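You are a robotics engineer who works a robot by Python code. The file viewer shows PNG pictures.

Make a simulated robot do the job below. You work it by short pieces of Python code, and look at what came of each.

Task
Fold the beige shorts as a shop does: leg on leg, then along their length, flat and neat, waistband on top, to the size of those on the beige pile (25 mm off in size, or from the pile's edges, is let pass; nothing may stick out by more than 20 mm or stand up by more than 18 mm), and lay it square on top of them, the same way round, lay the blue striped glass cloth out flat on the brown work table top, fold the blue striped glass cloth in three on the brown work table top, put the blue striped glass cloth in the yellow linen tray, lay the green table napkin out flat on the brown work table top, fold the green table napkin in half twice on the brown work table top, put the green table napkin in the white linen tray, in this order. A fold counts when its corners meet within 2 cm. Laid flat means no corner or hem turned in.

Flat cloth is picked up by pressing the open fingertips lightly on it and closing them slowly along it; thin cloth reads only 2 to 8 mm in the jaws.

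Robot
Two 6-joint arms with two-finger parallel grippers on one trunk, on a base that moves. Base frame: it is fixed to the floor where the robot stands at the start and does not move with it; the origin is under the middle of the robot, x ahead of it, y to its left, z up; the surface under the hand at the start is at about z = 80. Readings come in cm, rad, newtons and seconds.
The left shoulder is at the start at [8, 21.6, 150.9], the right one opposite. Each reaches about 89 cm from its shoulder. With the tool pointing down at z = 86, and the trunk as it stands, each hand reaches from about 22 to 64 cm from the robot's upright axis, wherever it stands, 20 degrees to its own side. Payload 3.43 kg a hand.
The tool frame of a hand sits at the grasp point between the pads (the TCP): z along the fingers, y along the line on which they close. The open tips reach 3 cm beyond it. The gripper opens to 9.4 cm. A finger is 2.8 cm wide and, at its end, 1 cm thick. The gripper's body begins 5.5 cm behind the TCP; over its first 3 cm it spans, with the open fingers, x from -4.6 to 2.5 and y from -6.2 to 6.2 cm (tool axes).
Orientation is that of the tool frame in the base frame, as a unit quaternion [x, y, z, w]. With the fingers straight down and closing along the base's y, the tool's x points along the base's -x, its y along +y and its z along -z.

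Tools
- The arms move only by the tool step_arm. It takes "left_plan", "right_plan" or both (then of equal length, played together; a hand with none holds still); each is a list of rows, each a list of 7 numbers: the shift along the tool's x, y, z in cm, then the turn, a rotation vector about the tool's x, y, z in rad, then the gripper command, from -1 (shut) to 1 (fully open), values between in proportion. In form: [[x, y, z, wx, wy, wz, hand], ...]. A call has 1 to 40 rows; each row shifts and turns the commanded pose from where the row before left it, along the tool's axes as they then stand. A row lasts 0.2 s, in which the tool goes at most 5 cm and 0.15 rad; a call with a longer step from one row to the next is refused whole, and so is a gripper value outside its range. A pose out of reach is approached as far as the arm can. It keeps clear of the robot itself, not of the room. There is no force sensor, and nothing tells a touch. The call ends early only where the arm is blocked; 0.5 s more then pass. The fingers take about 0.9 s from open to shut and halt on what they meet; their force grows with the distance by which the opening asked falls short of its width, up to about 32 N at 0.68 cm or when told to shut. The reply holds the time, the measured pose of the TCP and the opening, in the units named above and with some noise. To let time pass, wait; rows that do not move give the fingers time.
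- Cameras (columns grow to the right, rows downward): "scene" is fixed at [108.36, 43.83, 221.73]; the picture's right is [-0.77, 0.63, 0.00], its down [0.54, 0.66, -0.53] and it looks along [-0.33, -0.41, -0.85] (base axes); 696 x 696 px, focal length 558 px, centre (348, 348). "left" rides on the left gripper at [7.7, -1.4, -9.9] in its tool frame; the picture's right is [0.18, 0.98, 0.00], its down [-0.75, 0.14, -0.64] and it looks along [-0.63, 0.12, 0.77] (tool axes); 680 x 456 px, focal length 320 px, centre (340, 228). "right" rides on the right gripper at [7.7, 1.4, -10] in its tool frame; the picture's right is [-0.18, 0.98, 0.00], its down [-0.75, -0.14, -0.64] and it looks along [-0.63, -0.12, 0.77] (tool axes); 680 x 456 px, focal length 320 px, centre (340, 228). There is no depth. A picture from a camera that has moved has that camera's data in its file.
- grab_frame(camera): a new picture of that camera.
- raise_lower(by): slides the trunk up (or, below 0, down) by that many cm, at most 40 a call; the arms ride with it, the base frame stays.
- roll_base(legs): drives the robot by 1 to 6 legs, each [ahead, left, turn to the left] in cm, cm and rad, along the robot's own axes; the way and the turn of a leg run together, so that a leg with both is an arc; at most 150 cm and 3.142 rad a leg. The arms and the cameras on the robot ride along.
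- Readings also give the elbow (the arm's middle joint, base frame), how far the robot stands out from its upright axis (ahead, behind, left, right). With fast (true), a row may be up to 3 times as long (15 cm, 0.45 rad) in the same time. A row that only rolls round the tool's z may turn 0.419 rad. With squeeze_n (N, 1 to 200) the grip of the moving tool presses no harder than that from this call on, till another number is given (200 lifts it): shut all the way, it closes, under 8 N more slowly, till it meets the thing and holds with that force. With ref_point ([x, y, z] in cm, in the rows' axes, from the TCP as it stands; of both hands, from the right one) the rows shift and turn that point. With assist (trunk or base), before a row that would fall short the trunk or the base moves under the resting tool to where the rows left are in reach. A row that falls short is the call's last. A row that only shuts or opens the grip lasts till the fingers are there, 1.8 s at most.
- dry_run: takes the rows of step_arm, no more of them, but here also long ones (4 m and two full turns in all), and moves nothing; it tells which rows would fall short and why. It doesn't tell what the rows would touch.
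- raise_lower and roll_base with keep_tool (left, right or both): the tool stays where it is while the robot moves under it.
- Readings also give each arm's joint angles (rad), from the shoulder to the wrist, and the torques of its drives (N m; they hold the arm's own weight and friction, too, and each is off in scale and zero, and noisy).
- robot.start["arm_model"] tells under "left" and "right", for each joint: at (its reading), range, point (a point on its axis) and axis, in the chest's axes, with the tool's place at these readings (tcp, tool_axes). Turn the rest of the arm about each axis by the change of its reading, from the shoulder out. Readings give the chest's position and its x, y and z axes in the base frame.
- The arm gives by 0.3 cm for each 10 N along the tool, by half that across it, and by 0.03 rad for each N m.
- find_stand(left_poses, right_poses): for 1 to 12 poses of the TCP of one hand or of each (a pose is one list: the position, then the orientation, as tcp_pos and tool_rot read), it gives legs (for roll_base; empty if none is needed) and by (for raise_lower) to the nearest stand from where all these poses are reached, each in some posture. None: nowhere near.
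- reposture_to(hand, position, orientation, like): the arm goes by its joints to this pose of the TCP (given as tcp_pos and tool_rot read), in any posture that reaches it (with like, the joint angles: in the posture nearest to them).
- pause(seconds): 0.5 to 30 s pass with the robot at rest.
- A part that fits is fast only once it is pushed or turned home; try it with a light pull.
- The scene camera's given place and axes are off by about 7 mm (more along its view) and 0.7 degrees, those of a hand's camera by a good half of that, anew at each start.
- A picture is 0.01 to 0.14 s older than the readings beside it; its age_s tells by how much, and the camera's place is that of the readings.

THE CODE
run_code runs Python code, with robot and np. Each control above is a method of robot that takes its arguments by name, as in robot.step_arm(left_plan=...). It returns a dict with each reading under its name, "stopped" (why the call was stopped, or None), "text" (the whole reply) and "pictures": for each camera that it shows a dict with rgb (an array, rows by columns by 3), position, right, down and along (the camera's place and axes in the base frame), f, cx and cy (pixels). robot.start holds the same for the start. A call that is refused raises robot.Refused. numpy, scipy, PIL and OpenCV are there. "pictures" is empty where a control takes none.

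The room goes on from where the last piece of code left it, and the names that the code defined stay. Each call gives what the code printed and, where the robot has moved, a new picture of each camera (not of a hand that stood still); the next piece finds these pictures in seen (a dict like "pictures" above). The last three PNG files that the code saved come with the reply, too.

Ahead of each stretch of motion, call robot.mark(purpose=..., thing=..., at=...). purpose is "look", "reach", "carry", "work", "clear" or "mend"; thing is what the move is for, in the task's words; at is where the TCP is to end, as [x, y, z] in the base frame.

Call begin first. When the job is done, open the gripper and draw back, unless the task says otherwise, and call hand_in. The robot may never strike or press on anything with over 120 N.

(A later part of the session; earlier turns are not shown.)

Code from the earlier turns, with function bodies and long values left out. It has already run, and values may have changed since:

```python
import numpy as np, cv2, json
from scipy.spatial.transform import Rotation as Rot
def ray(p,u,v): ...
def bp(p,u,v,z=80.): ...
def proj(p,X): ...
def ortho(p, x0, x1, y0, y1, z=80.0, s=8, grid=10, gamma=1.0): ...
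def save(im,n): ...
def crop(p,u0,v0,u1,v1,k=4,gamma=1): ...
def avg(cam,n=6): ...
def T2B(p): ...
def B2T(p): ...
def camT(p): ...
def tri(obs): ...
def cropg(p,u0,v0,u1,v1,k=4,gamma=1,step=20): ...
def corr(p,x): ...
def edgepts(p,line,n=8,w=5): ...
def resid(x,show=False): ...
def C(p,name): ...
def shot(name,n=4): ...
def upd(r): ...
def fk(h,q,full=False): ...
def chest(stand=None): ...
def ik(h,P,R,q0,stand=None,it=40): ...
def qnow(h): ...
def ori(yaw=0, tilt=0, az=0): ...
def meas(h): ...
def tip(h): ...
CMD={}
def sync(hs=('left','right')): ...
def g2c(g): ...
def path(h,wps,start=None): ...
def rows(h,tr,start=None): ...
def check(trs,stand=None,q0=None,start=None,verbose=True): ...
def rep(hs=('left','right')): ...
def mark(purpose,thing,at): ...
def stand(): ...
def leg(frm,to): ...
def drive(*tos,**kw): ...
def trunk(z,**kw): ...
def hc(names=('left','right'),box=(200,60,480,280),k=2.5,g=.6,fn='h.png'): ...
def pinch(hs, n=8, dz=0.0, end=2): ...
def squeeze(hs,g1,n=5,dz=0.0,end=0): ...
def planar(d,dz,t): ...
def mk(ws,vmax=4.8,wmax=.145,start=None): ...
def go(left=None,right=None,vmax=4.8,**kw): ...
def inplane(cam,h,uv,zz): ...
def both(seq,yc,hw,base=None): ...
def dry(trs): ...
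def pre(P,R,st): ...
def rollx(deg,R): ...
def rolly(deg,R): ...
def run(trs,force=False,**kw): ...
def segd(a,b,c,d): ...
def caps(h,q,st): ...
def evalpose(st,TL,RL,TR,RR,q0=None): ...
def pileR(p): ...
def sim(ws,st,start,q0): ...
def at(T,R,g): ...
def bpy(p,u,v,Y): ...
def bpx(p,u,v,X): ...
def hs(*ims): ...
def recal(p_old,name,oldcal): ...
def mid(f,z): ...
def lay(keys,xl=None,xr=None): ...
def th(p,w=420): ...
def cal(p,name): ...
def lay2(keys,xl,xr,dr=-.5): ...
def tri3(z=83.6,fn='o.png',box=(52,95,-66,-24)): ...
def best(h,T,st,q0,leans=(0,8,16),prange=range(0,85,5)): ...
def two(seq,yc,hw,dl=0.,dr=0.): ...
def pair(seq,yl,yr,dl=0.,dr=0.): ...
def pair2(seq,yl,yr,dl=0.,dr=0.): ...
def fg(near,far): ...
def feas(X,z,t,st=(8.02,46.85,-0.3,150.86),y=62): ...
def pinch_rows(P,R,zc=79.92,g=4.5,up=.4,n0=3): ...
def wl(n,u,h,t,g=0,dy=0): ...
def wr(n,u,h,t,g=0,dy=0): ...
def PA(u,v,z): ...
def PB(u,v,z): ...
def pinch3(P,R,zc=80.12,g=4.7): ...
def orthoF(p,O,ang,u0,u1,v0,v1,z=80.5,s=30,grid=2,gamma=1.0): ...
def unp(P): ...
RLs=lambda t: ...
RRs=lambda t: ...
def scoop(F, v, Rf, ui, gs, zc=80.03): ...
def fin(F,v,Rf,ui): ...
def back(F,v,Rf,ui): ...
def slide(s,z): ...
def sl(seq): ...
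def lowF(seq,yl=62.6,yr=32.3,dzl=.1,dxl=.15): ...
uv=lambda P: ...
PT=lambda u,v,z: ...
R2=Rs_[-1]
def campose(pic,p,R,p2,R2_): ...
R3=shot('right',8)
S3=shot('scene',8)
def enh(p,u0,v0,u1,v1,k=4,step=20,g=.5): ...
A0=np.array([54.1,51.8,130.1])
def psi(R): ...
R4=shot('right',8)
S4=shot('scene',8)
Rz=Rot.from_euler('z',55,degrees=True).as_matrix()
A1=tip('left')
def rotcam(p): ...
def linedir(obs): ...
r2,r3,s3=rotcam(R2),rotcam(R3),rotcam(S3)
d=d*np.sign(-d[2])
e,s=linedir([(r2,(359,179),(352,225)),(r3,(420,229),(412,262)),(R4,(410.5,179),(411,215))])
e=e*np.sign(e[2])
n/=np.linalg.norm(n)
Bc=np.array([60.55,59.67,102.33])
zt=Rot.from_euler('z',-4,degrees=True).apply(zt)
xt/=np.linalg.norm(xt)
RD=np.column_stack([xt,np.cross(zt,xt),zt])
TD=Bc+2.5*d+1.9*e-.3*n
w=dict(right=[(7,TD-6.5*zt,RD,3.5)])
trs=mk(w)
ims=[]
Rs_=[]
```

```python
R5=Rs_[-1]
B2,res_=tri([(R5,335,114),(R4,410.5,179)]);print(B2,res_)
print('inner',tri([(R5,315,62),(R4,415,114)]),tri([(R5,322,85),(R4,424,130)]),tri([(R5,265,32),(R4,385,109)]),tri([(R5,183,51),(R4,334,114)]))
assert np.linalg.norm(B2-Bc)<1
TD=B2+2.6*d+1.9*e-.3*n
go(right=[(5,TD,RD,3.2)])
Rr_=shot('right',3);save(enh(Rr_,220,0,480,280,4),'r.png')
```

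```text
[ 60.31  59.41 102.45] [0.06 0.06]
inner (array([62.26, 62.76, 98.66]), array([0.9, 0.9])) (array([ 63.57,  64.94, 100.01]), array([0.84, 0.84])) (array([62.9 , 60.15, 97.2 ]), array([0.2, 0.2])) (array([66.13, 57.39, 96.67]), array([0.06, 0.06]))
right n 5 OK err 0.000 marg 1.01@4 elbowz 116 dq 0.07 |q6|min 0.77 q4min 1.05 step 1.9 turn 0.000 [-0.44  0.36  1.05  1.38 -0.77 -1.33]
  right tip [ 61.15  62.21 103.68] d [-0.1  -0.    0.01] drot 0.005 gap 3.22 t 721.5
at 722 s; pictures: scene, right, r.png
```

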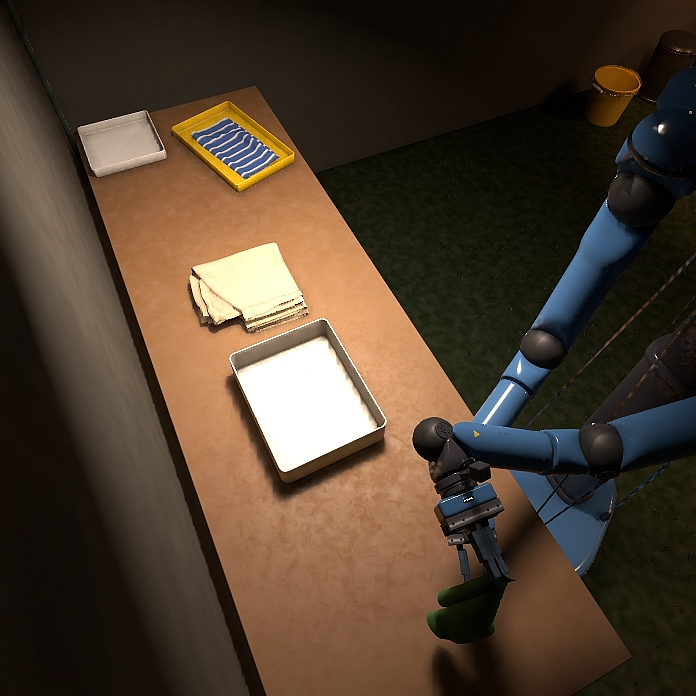

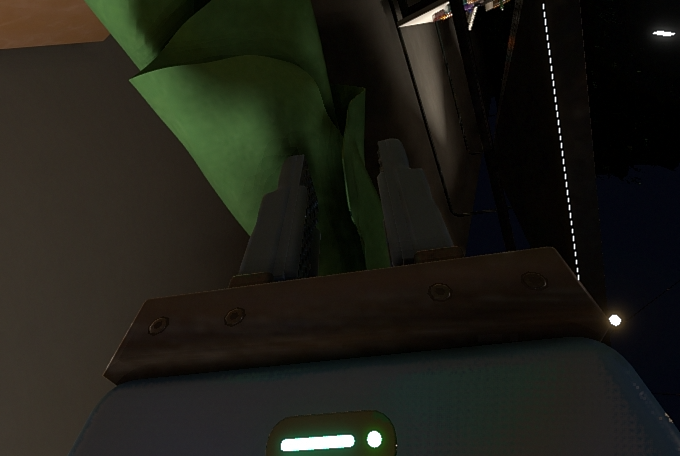

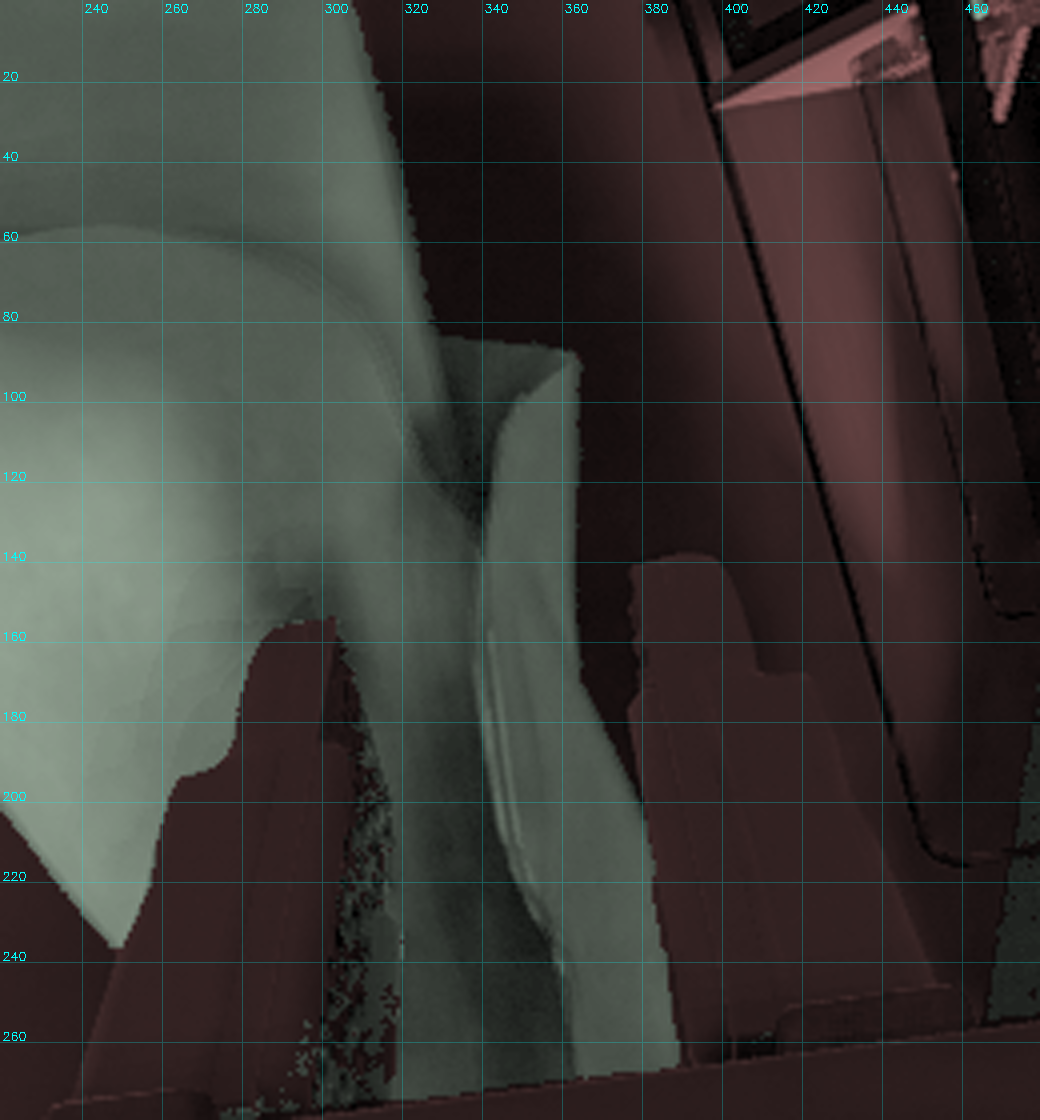

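```python
go(right=[(4,TD+.4*zt,RD,.7),(3,TD+.5*zt,RD,0)])
Rr_=shot('right',3);save(enh(Rr_,220,0,480,280,4),'r.png')
```

```text
right n 7 OK err 0.001 marg 0.98@5 elbowz 118 dq 0.01 |q6|min 0.76 q4min 1.02 step 0.1 turn 0.000 [-0.45  0.38  1.02  1.39 -0.76 -1.35]
  right tip [ 61.51  62.61 103.47] d [ 0.09 -0.05 -0.07] drot 0.005 gap 0.17 t 724.5
at 725 s; pictures: scene, right, r.png
```

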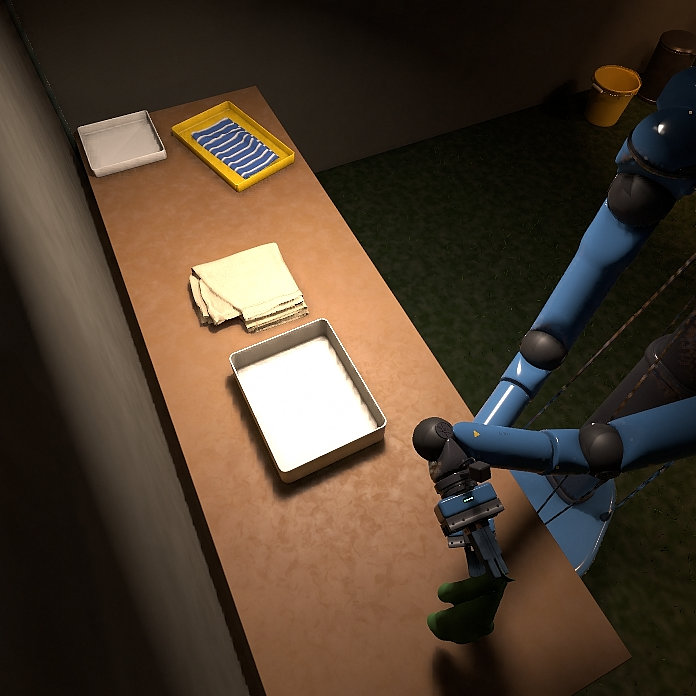

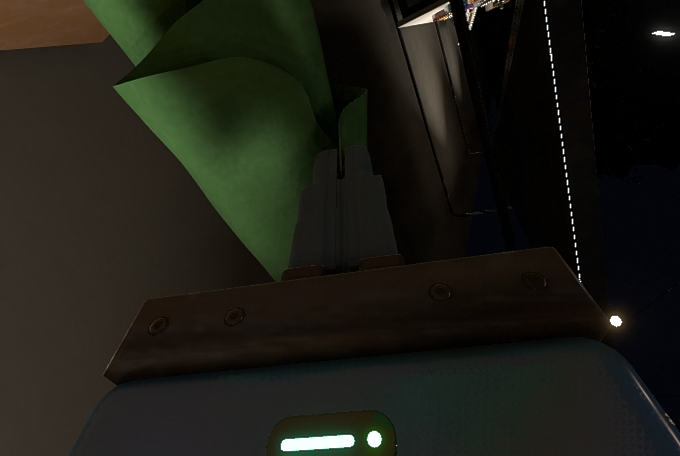

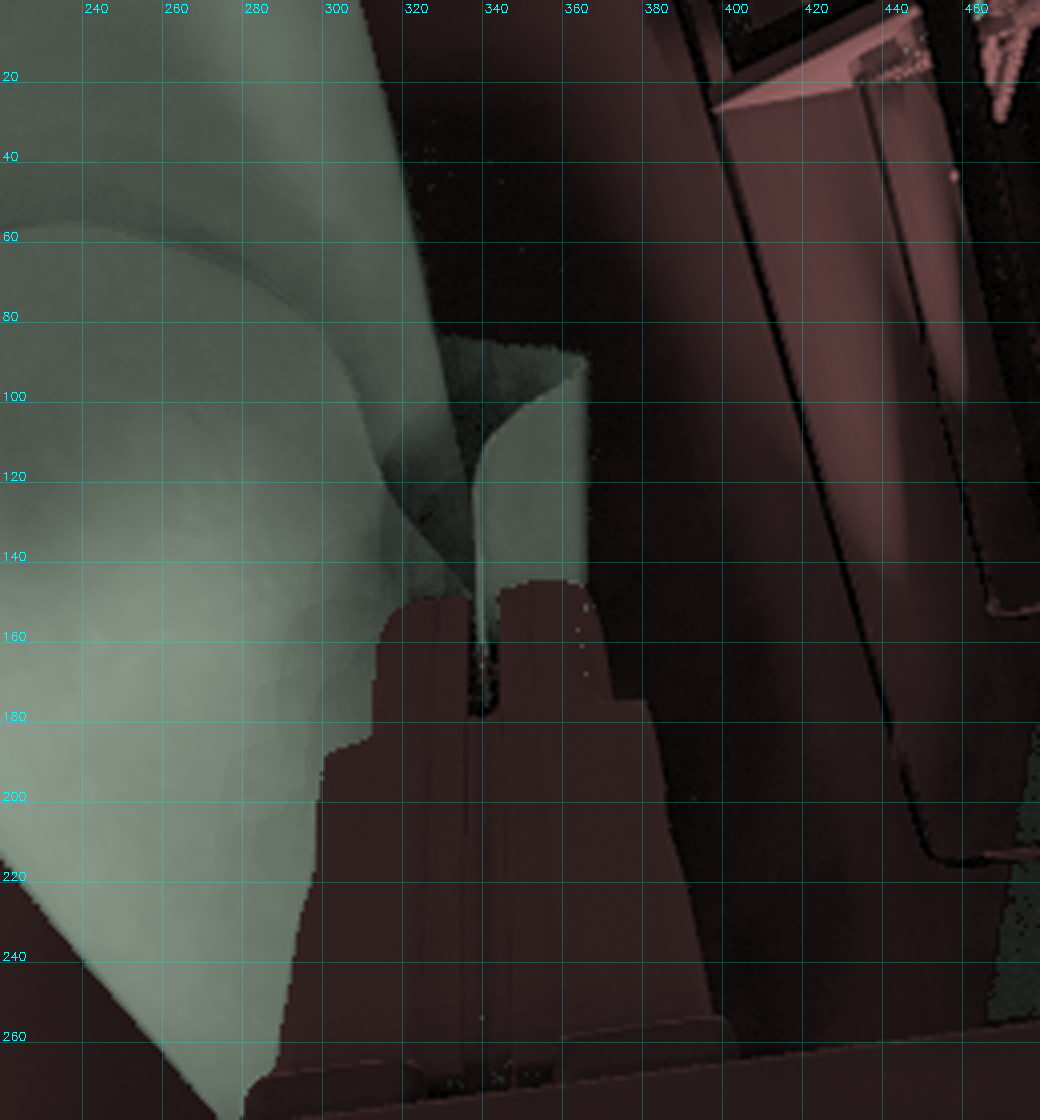

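```python
w=dict(left=[(7,[66.5,66,127],ori(-92,68,45),0),(7,[68,66,119],ori(-90,45,0),0)],
       right=[(7,[63.5,50,109],ori(78,60,48),0),(7,[68,42,119],ori(90,45,0),0)])
trs=mk(w);check(trs);dry(trs)
print([round(float(np.linalg.norm(a[0]+3*a[1][:,2]-b[0]-3*b[1][:,2])),1) for a,b in zip(trs['left'],trs['right'])])
mark('work','green table napkin',[66,54,121])
run(trs)
L=shot('left',1);Rr_=shot('right',1);S=shot('scene',1)
u,v=proj(S,np.array([68,54,110.])).astype(int)
save(enh(S,u-80,v-80,u+80,v+80,7,20),'s.png')
```

```text
left n 15 OK err 0.000 marg 0.11@0 elbowz 117 dq 0.17 |q6|min 1.50 q4min 1.27 step 1.5 turn 0.138 [ 0.05  0.3   1.99  0.03 -1.51 -1.61]
right n 15 OK err 0.000 marg 0.51@14 elbowz 116 dq 0.15 |q6|min 0.75 q4min 1.07 step 2.5 turn 0.144 [-0.48  0.42  1.8  -0.33 -1.5  -1.19]
every row is in reach
[26.5, 26.1, 25.5, 25.0, 24.7, 24.5, 24.4, 24.3, 23.7, 23.0, 22.6, 22.7, 23.1, 23.7, 24.0]
left n 15 OK err 0.000 marg 0.11@0 elbowz 117 dq 0.17 |q6|min 1.50 q4min 1.27 step 1.5 turn 0.138 [ 0.05  0.3   1.99  0.03 -1.51 -1.61]
right n 15 OK err 0.000 marg 0.51@14 elbowz 116 dq 0.15 |q6|min 0.75 q4min 1.07 step 2.5 turn 0.144 [-0.48  0.42  1.8  -0.33 -1.5  -1.19]
  left tip [ 67.9   65.81 119.19] d [-0.1  -0.21  0.2 ] drot 0.008 gap 0.21 t 728.4
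  right tip [ 68.05  42.03 118.88] d [ 0.05  0.04 -0.11] drot 0.004 gap 0.17 t 728.4
at 729 s; pictures: scene, right, left, s.png
```

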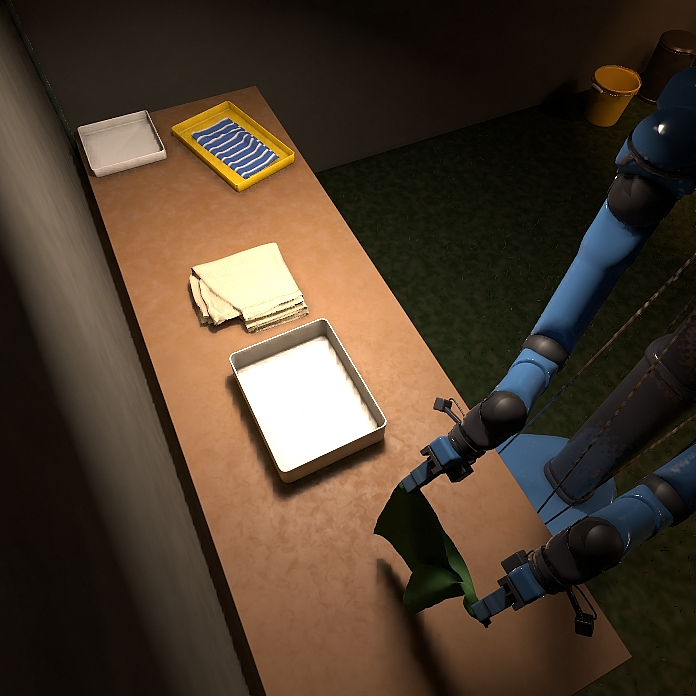

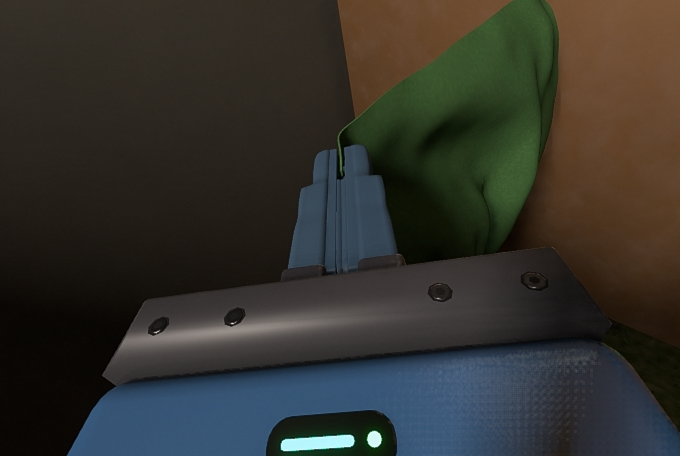

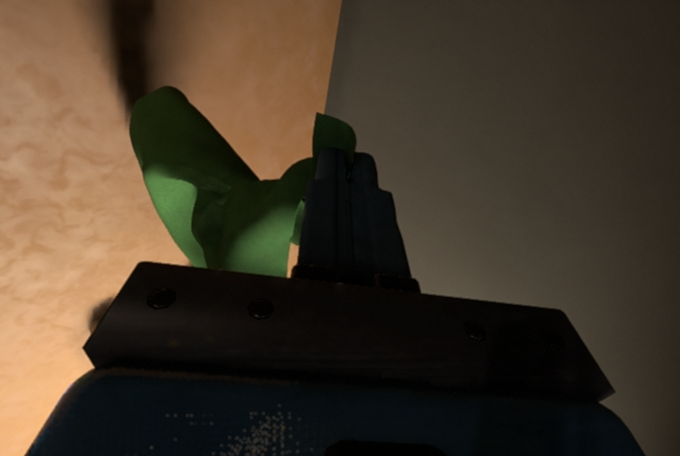

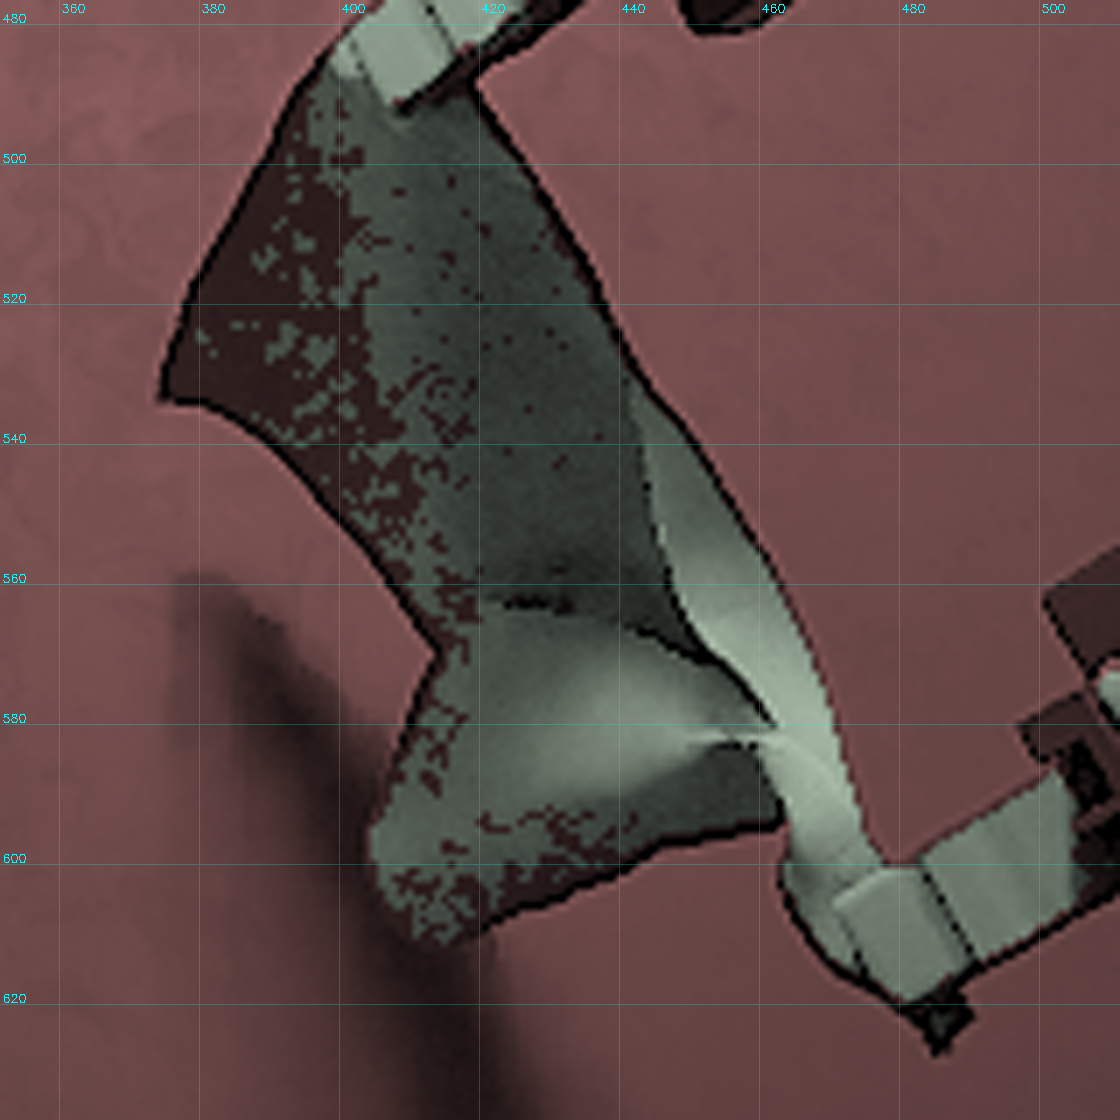

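```python
L=shot('left',3);Rr_=shot('right',3);S=shot('scene',3)
save(cropg(S,395,510,505,635,10,.55,20),'s.png')
save(cropg(L,110,60,400,290,5,.5,20),'l.png')
save(cropg(Rr_,320,0,580,280,4,.5,20),'r.png')
```

```text
at 730 s; pictures: s.png, l.png, r.png
```

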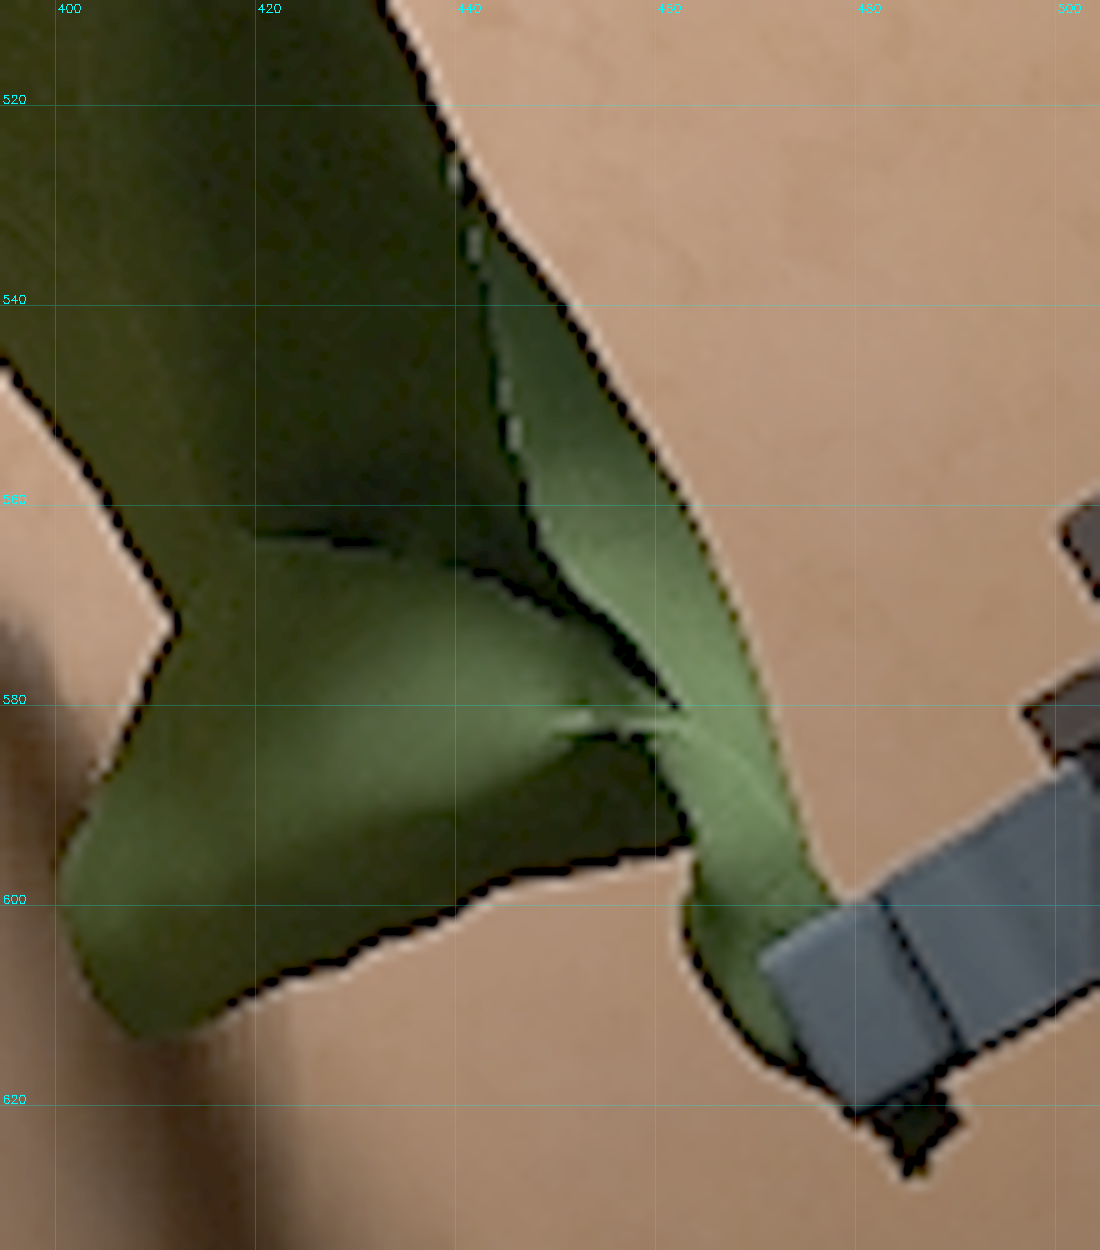

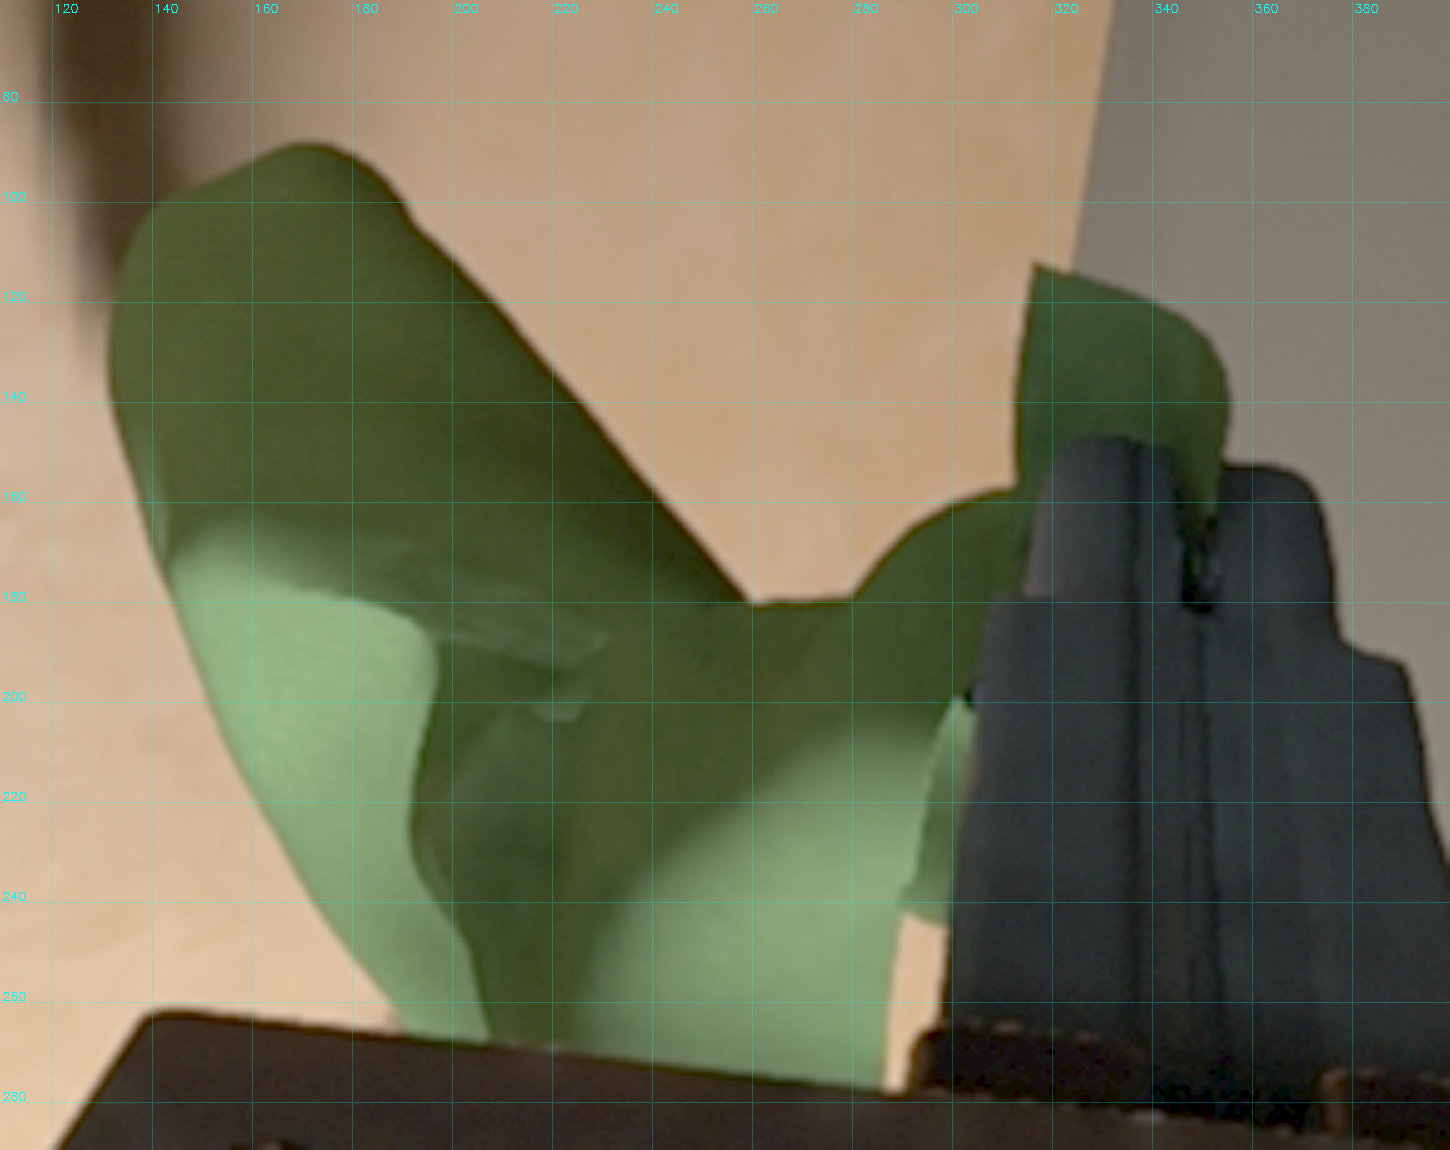

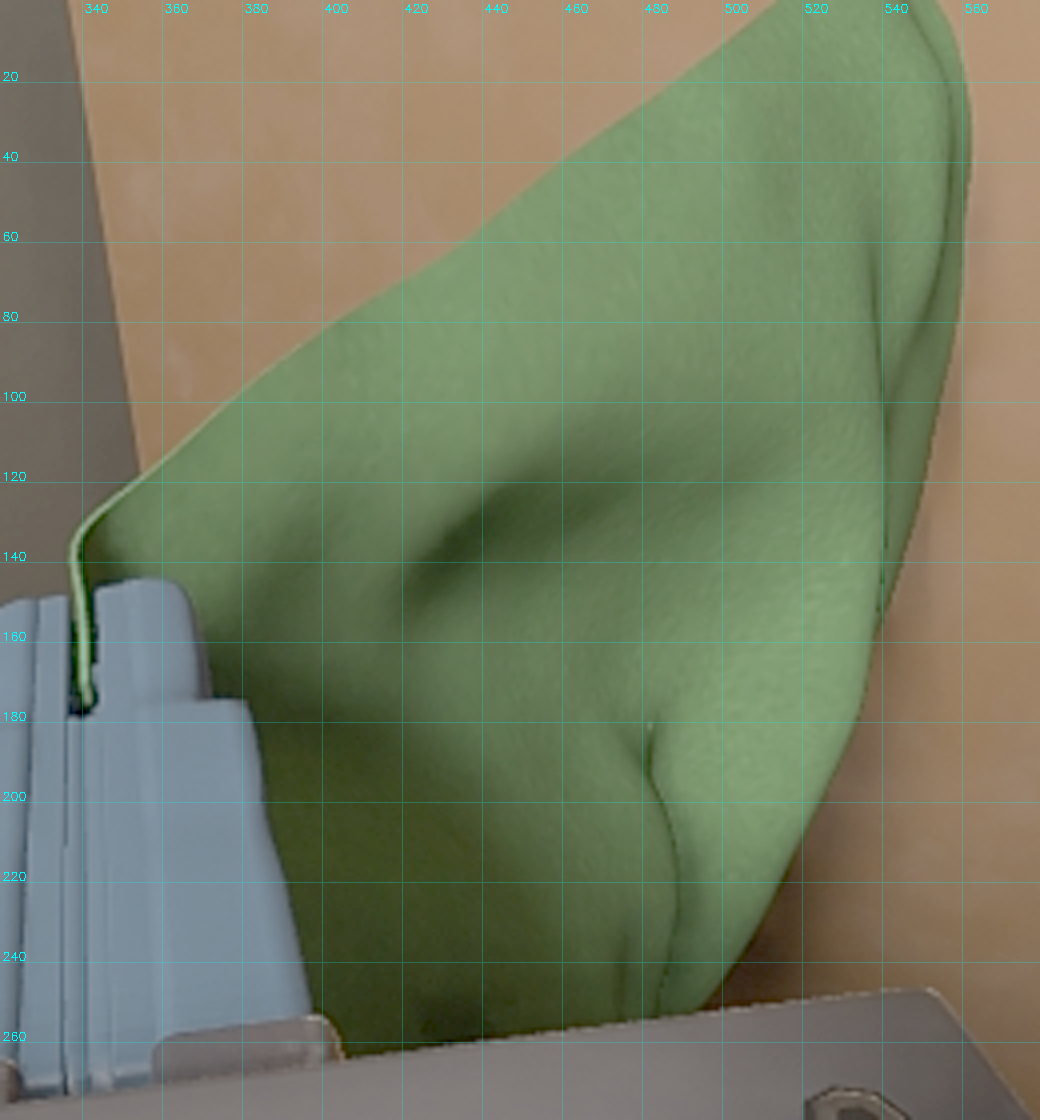

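```python
sx,sy=stand()[:2]
w=dict(left=[(14,[sx+45,sy+12.5,115.5],ori(-165,42,0),0)],right=[(14,[sx+45,sy-13.5,115],ori(90,42,0),0)])
trs=mk(w);check(trs);dry(trs)
mark('work','green table napkin',[sx+43,sy,117])
run(trs)
L=shot('left',1);Rr_=shot('right',1);S=shot('scene',1)
u,v=proj(S,np.array([48,42,100.])).astype(int)
save(cropg(S,u-80,v-80,u+80,v+80,7,.6,20),'s.png')
```

```text
left n 14 OK err 0.001 marg 0.08@13 elbowz 114 dq 0.09 |q6|min 1.52 q4min 2.00 step 2.5 turn 0.116 [-0.4  -0.18  2.49 -0.27 -1.61 -2.58]
right n 14 OK err 0.001 marg 0.08@13 elbowz 114 dq 0.07 |q6|min 1.51 q4min 1.81 step 2.6 turn 0.005 [-0.36 -0.2   2.48 -0.24 -1.58 -1.3 ]
every row is in reach
left n 14 OK err 0.001 marg 0.08@13 elbowz 114 dq 0.09 |q6|min 1.52 q4min 2.00 step 2.5 turn 0.116 [-0.4  -0.18  2.49 -0.27 -1.61 -2.58]
right n 14 OK err 0.001 marg 0.08@13 elbowz 114 dq 0.07 |q6|min 1.51 q4min 1.81 step 2.6 turn 0.005 [-0.36 -0.2   2.48 -0.24 -1.58 -1.3 ]
  left tip [ 48.    54.62 115.66] d [ 0.11 -0.45  0.16] drot 0.004 gap 0.22 t 733.2
  right tip [ 47.88  29.11 114.98] d [ 0.    0.02 -0.02] drot 0.006 gap 0.17 t 733.2
at 734 s; pictures: scene, right, left, s.png
```

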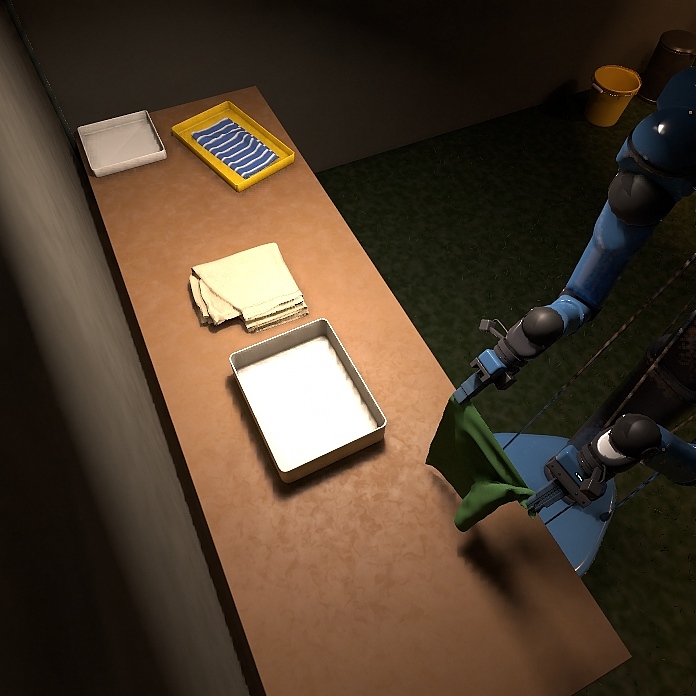

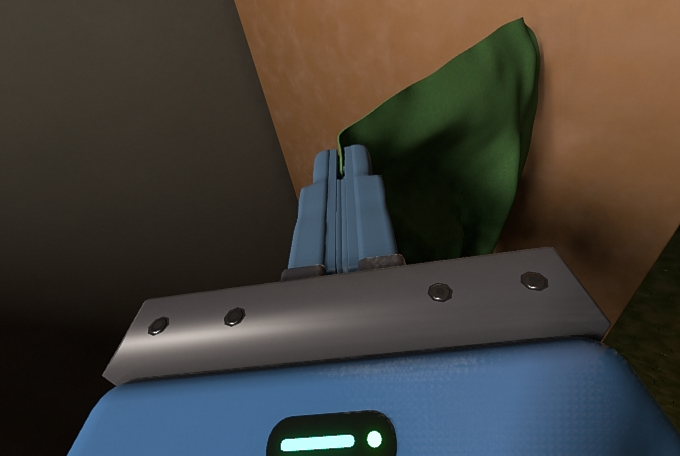

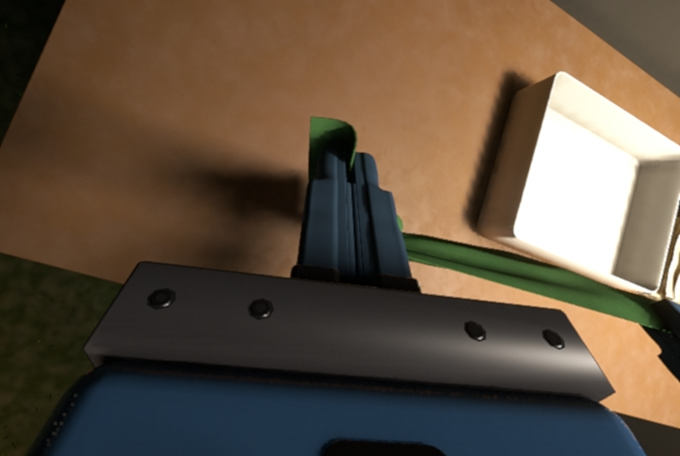

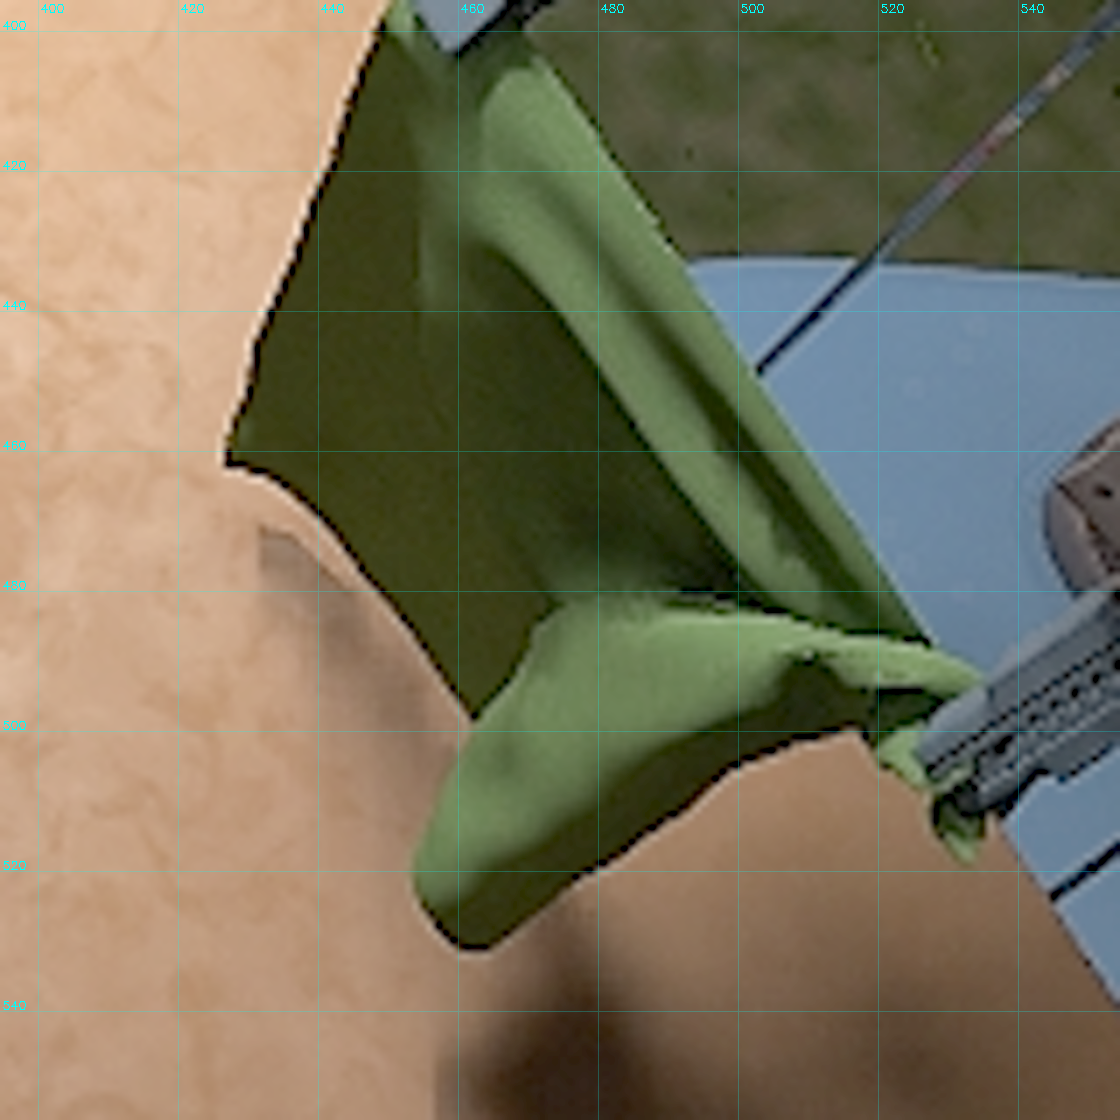

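```python
PL=CMD['left'][0]+3*CMD['left'][1][:,2];PR=CMD['right'][0]+3*CMD['right'][1][:,2]
w=dict(left=[(5,PL,ori(-85,42,0),0),(6,PL,ori(10,42,0),0)],right=[(3,PR+[0,2.5,0],ori(90,42,0),0),(8,PR+[0,2.5,0],ori(90,42,0),0)])
trs=mk(w,wmax=.34);check(trs);dry(trs)
mark('mend','green table napkin',CMD['left'][0])
run(trs)
L=shot('left',1);Rr_=shot('right',1);S=shot('scene',1)
u,v=proj(S,np.array([48,42,100.])).astype(int)
save(cropg(S,u-80,v-80,u+80,v+80,7,.6,20),'s.png')
```

```text
left n 11 OK err 0.000 marg 0.08@0 elbowz 115 dq 0.32 |q6|min 1.61 q4min 2.49 step 0.0 turn 0.324 [-0.4  -0.18  2.49 -0.26 -1.61  0.47]
right n 11 OK err 0.000 marg 0.09@0 elbowz 115 dq 0.05 |q6|min 1.59 q4min 2.46 step 1.2 turn 0.000 [-0.46 -0.17  2.46 -0.3  -1.6  -1.23]
every row is in reach
left n 11 OK err 0.000 marg 0.08@0 elbowz 115 dq 0.32 |q6|min 1.61 q4min 2.49 step 0.0 turn 0.324 [-0.4  -0.18  2.49 -0.26 -1.61  0.47]
right n 11 OK err 0.000 marg 0.09@0 elbowz 115 dq 0.05 |q6|min 1.59 q4min 2.46 step 1.2 turn 0.000 [-0.46 -0.17  2.46 -0.3  -1.6  -1.23]
  left tip [ 47.95  54.72 115.66] d [ 0.06 -0.36  0.16] drot 0.005 gap 0.21 t 737.0
  right tip [ 47.75  31.33 115.04] d [-0.12 -0.24  0.05] drot 0.006 gap 0.17 t 737.0
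at 738 s; pictures: scene, right, left, s.png
```

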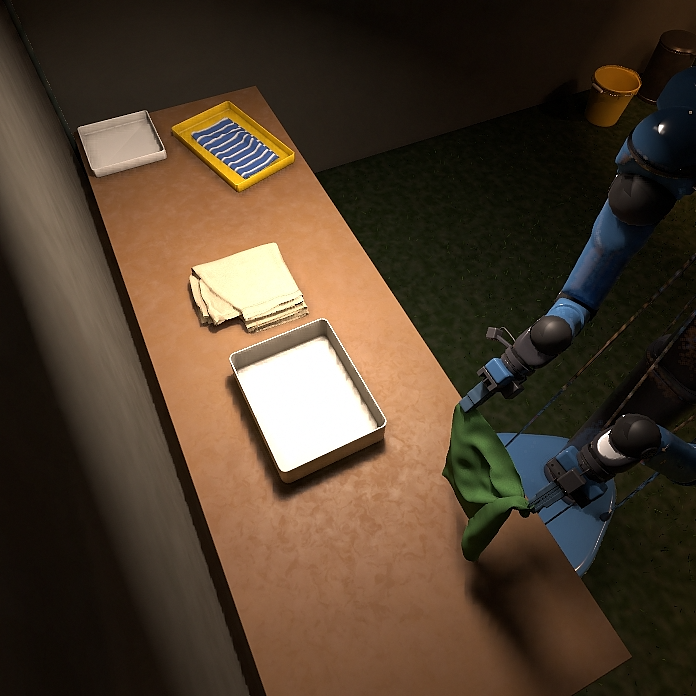

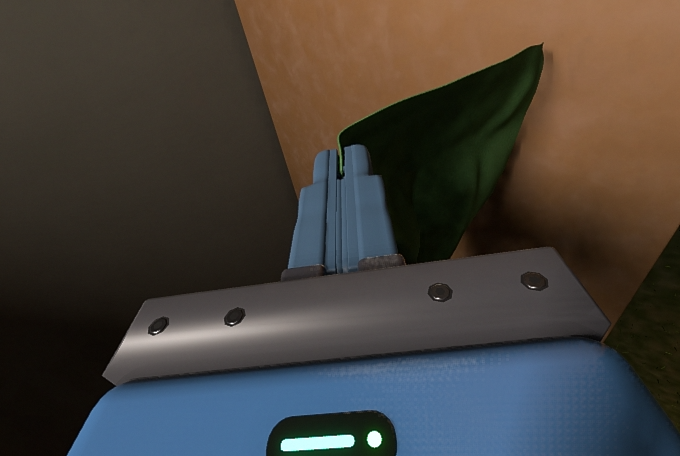

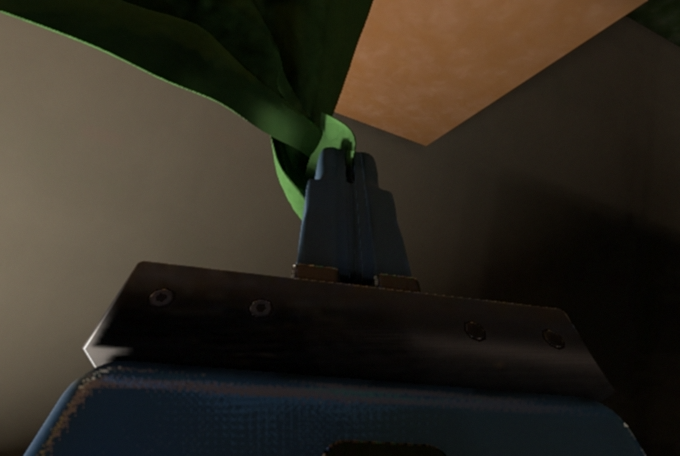

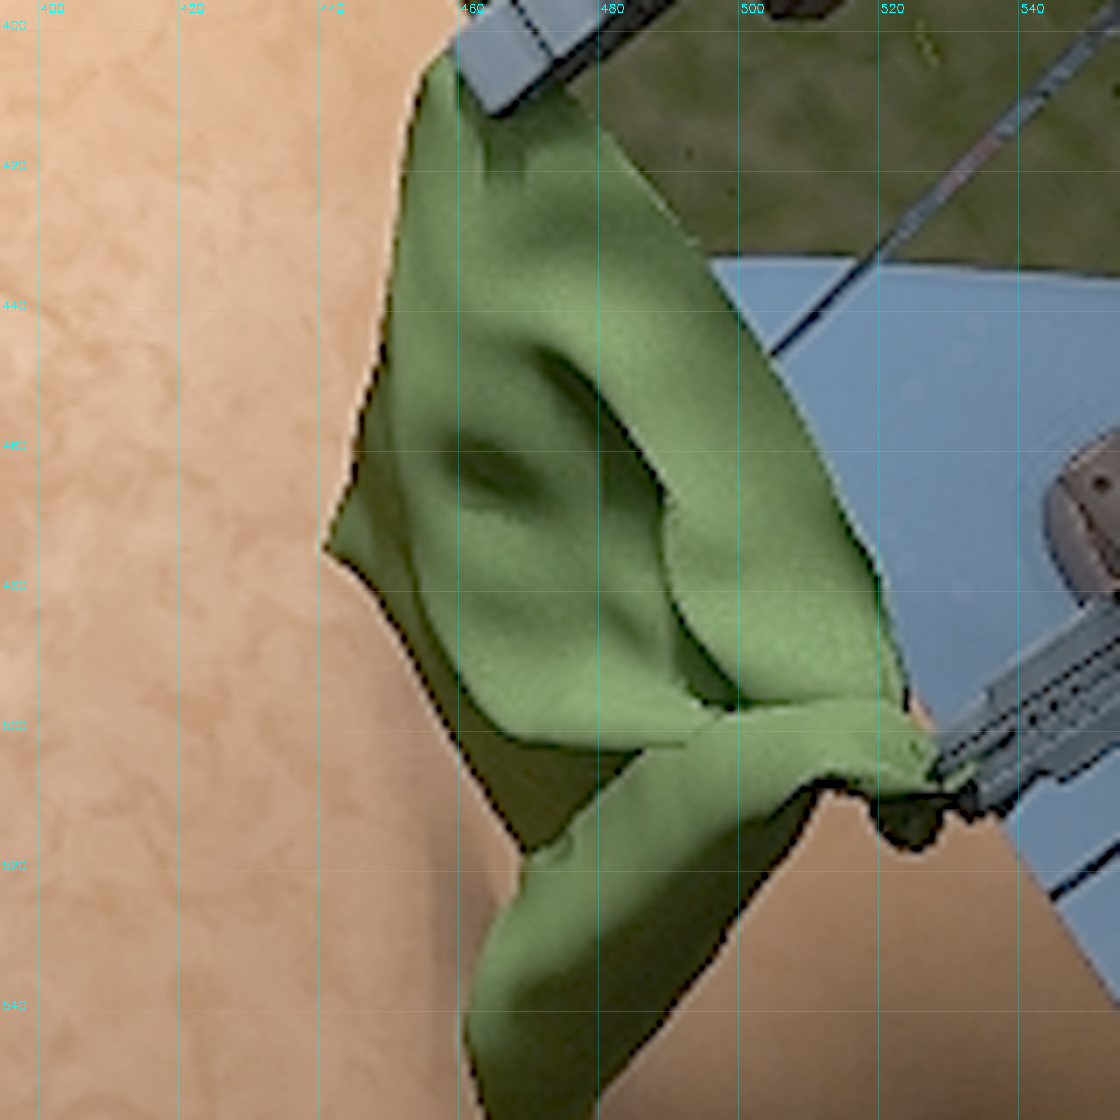

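```python
w=dict(left=[(4,PL,ori(75,42,0),0),(5,PL,ori(148,42,0),0)],right=[(4,PR+[0,2,0],ori(90,42,0),0),(5,PR+[0,-.3,0],ori(90,42,0),0)])
trs=mk(w,wmax=.34)
mark('work','green table napkin',CMD['left'][0])
run(trs)
L=shot('left',1);Rr_=shot('right',1);S=shot('scene',1)
u,v=proj(S,np.array([48,42,100.])).astype(int)
save(cropg(S,u-80,v-80,u+80,v+90,7,.6,20),'s.png')
```

```text
left n 9 OK err 0.000 marg 0.08@0 elbowz 115 dq 0.33 |q6|min 1.61 q4min 2.49 step 0.0 turn 0.328 [-0.4  -0.19  2.49 -0.26 -1.61  2.88]
right n 9 OK err 0.000 marg 0.08@8 elbowz 115 dq 0.03 |q6|min 1.58 q4min 2.46 step 0.6 turn 0.000 [-0.35 -0.21  2.48 -0.23 -1.58 -1.31]
  left tip [ 47.95  54.86 115.57] d [ 0.07 -0.21  0.07] drot 0.003 gap 0.19 t 740.3
  right tip [ 47.92  28.67 114.95] d [ 0.04 -0.1  -0.05] drot 0.004 gap 0.17 t 740.3
at 741 s; pictures: scene, right, left, s.png
```

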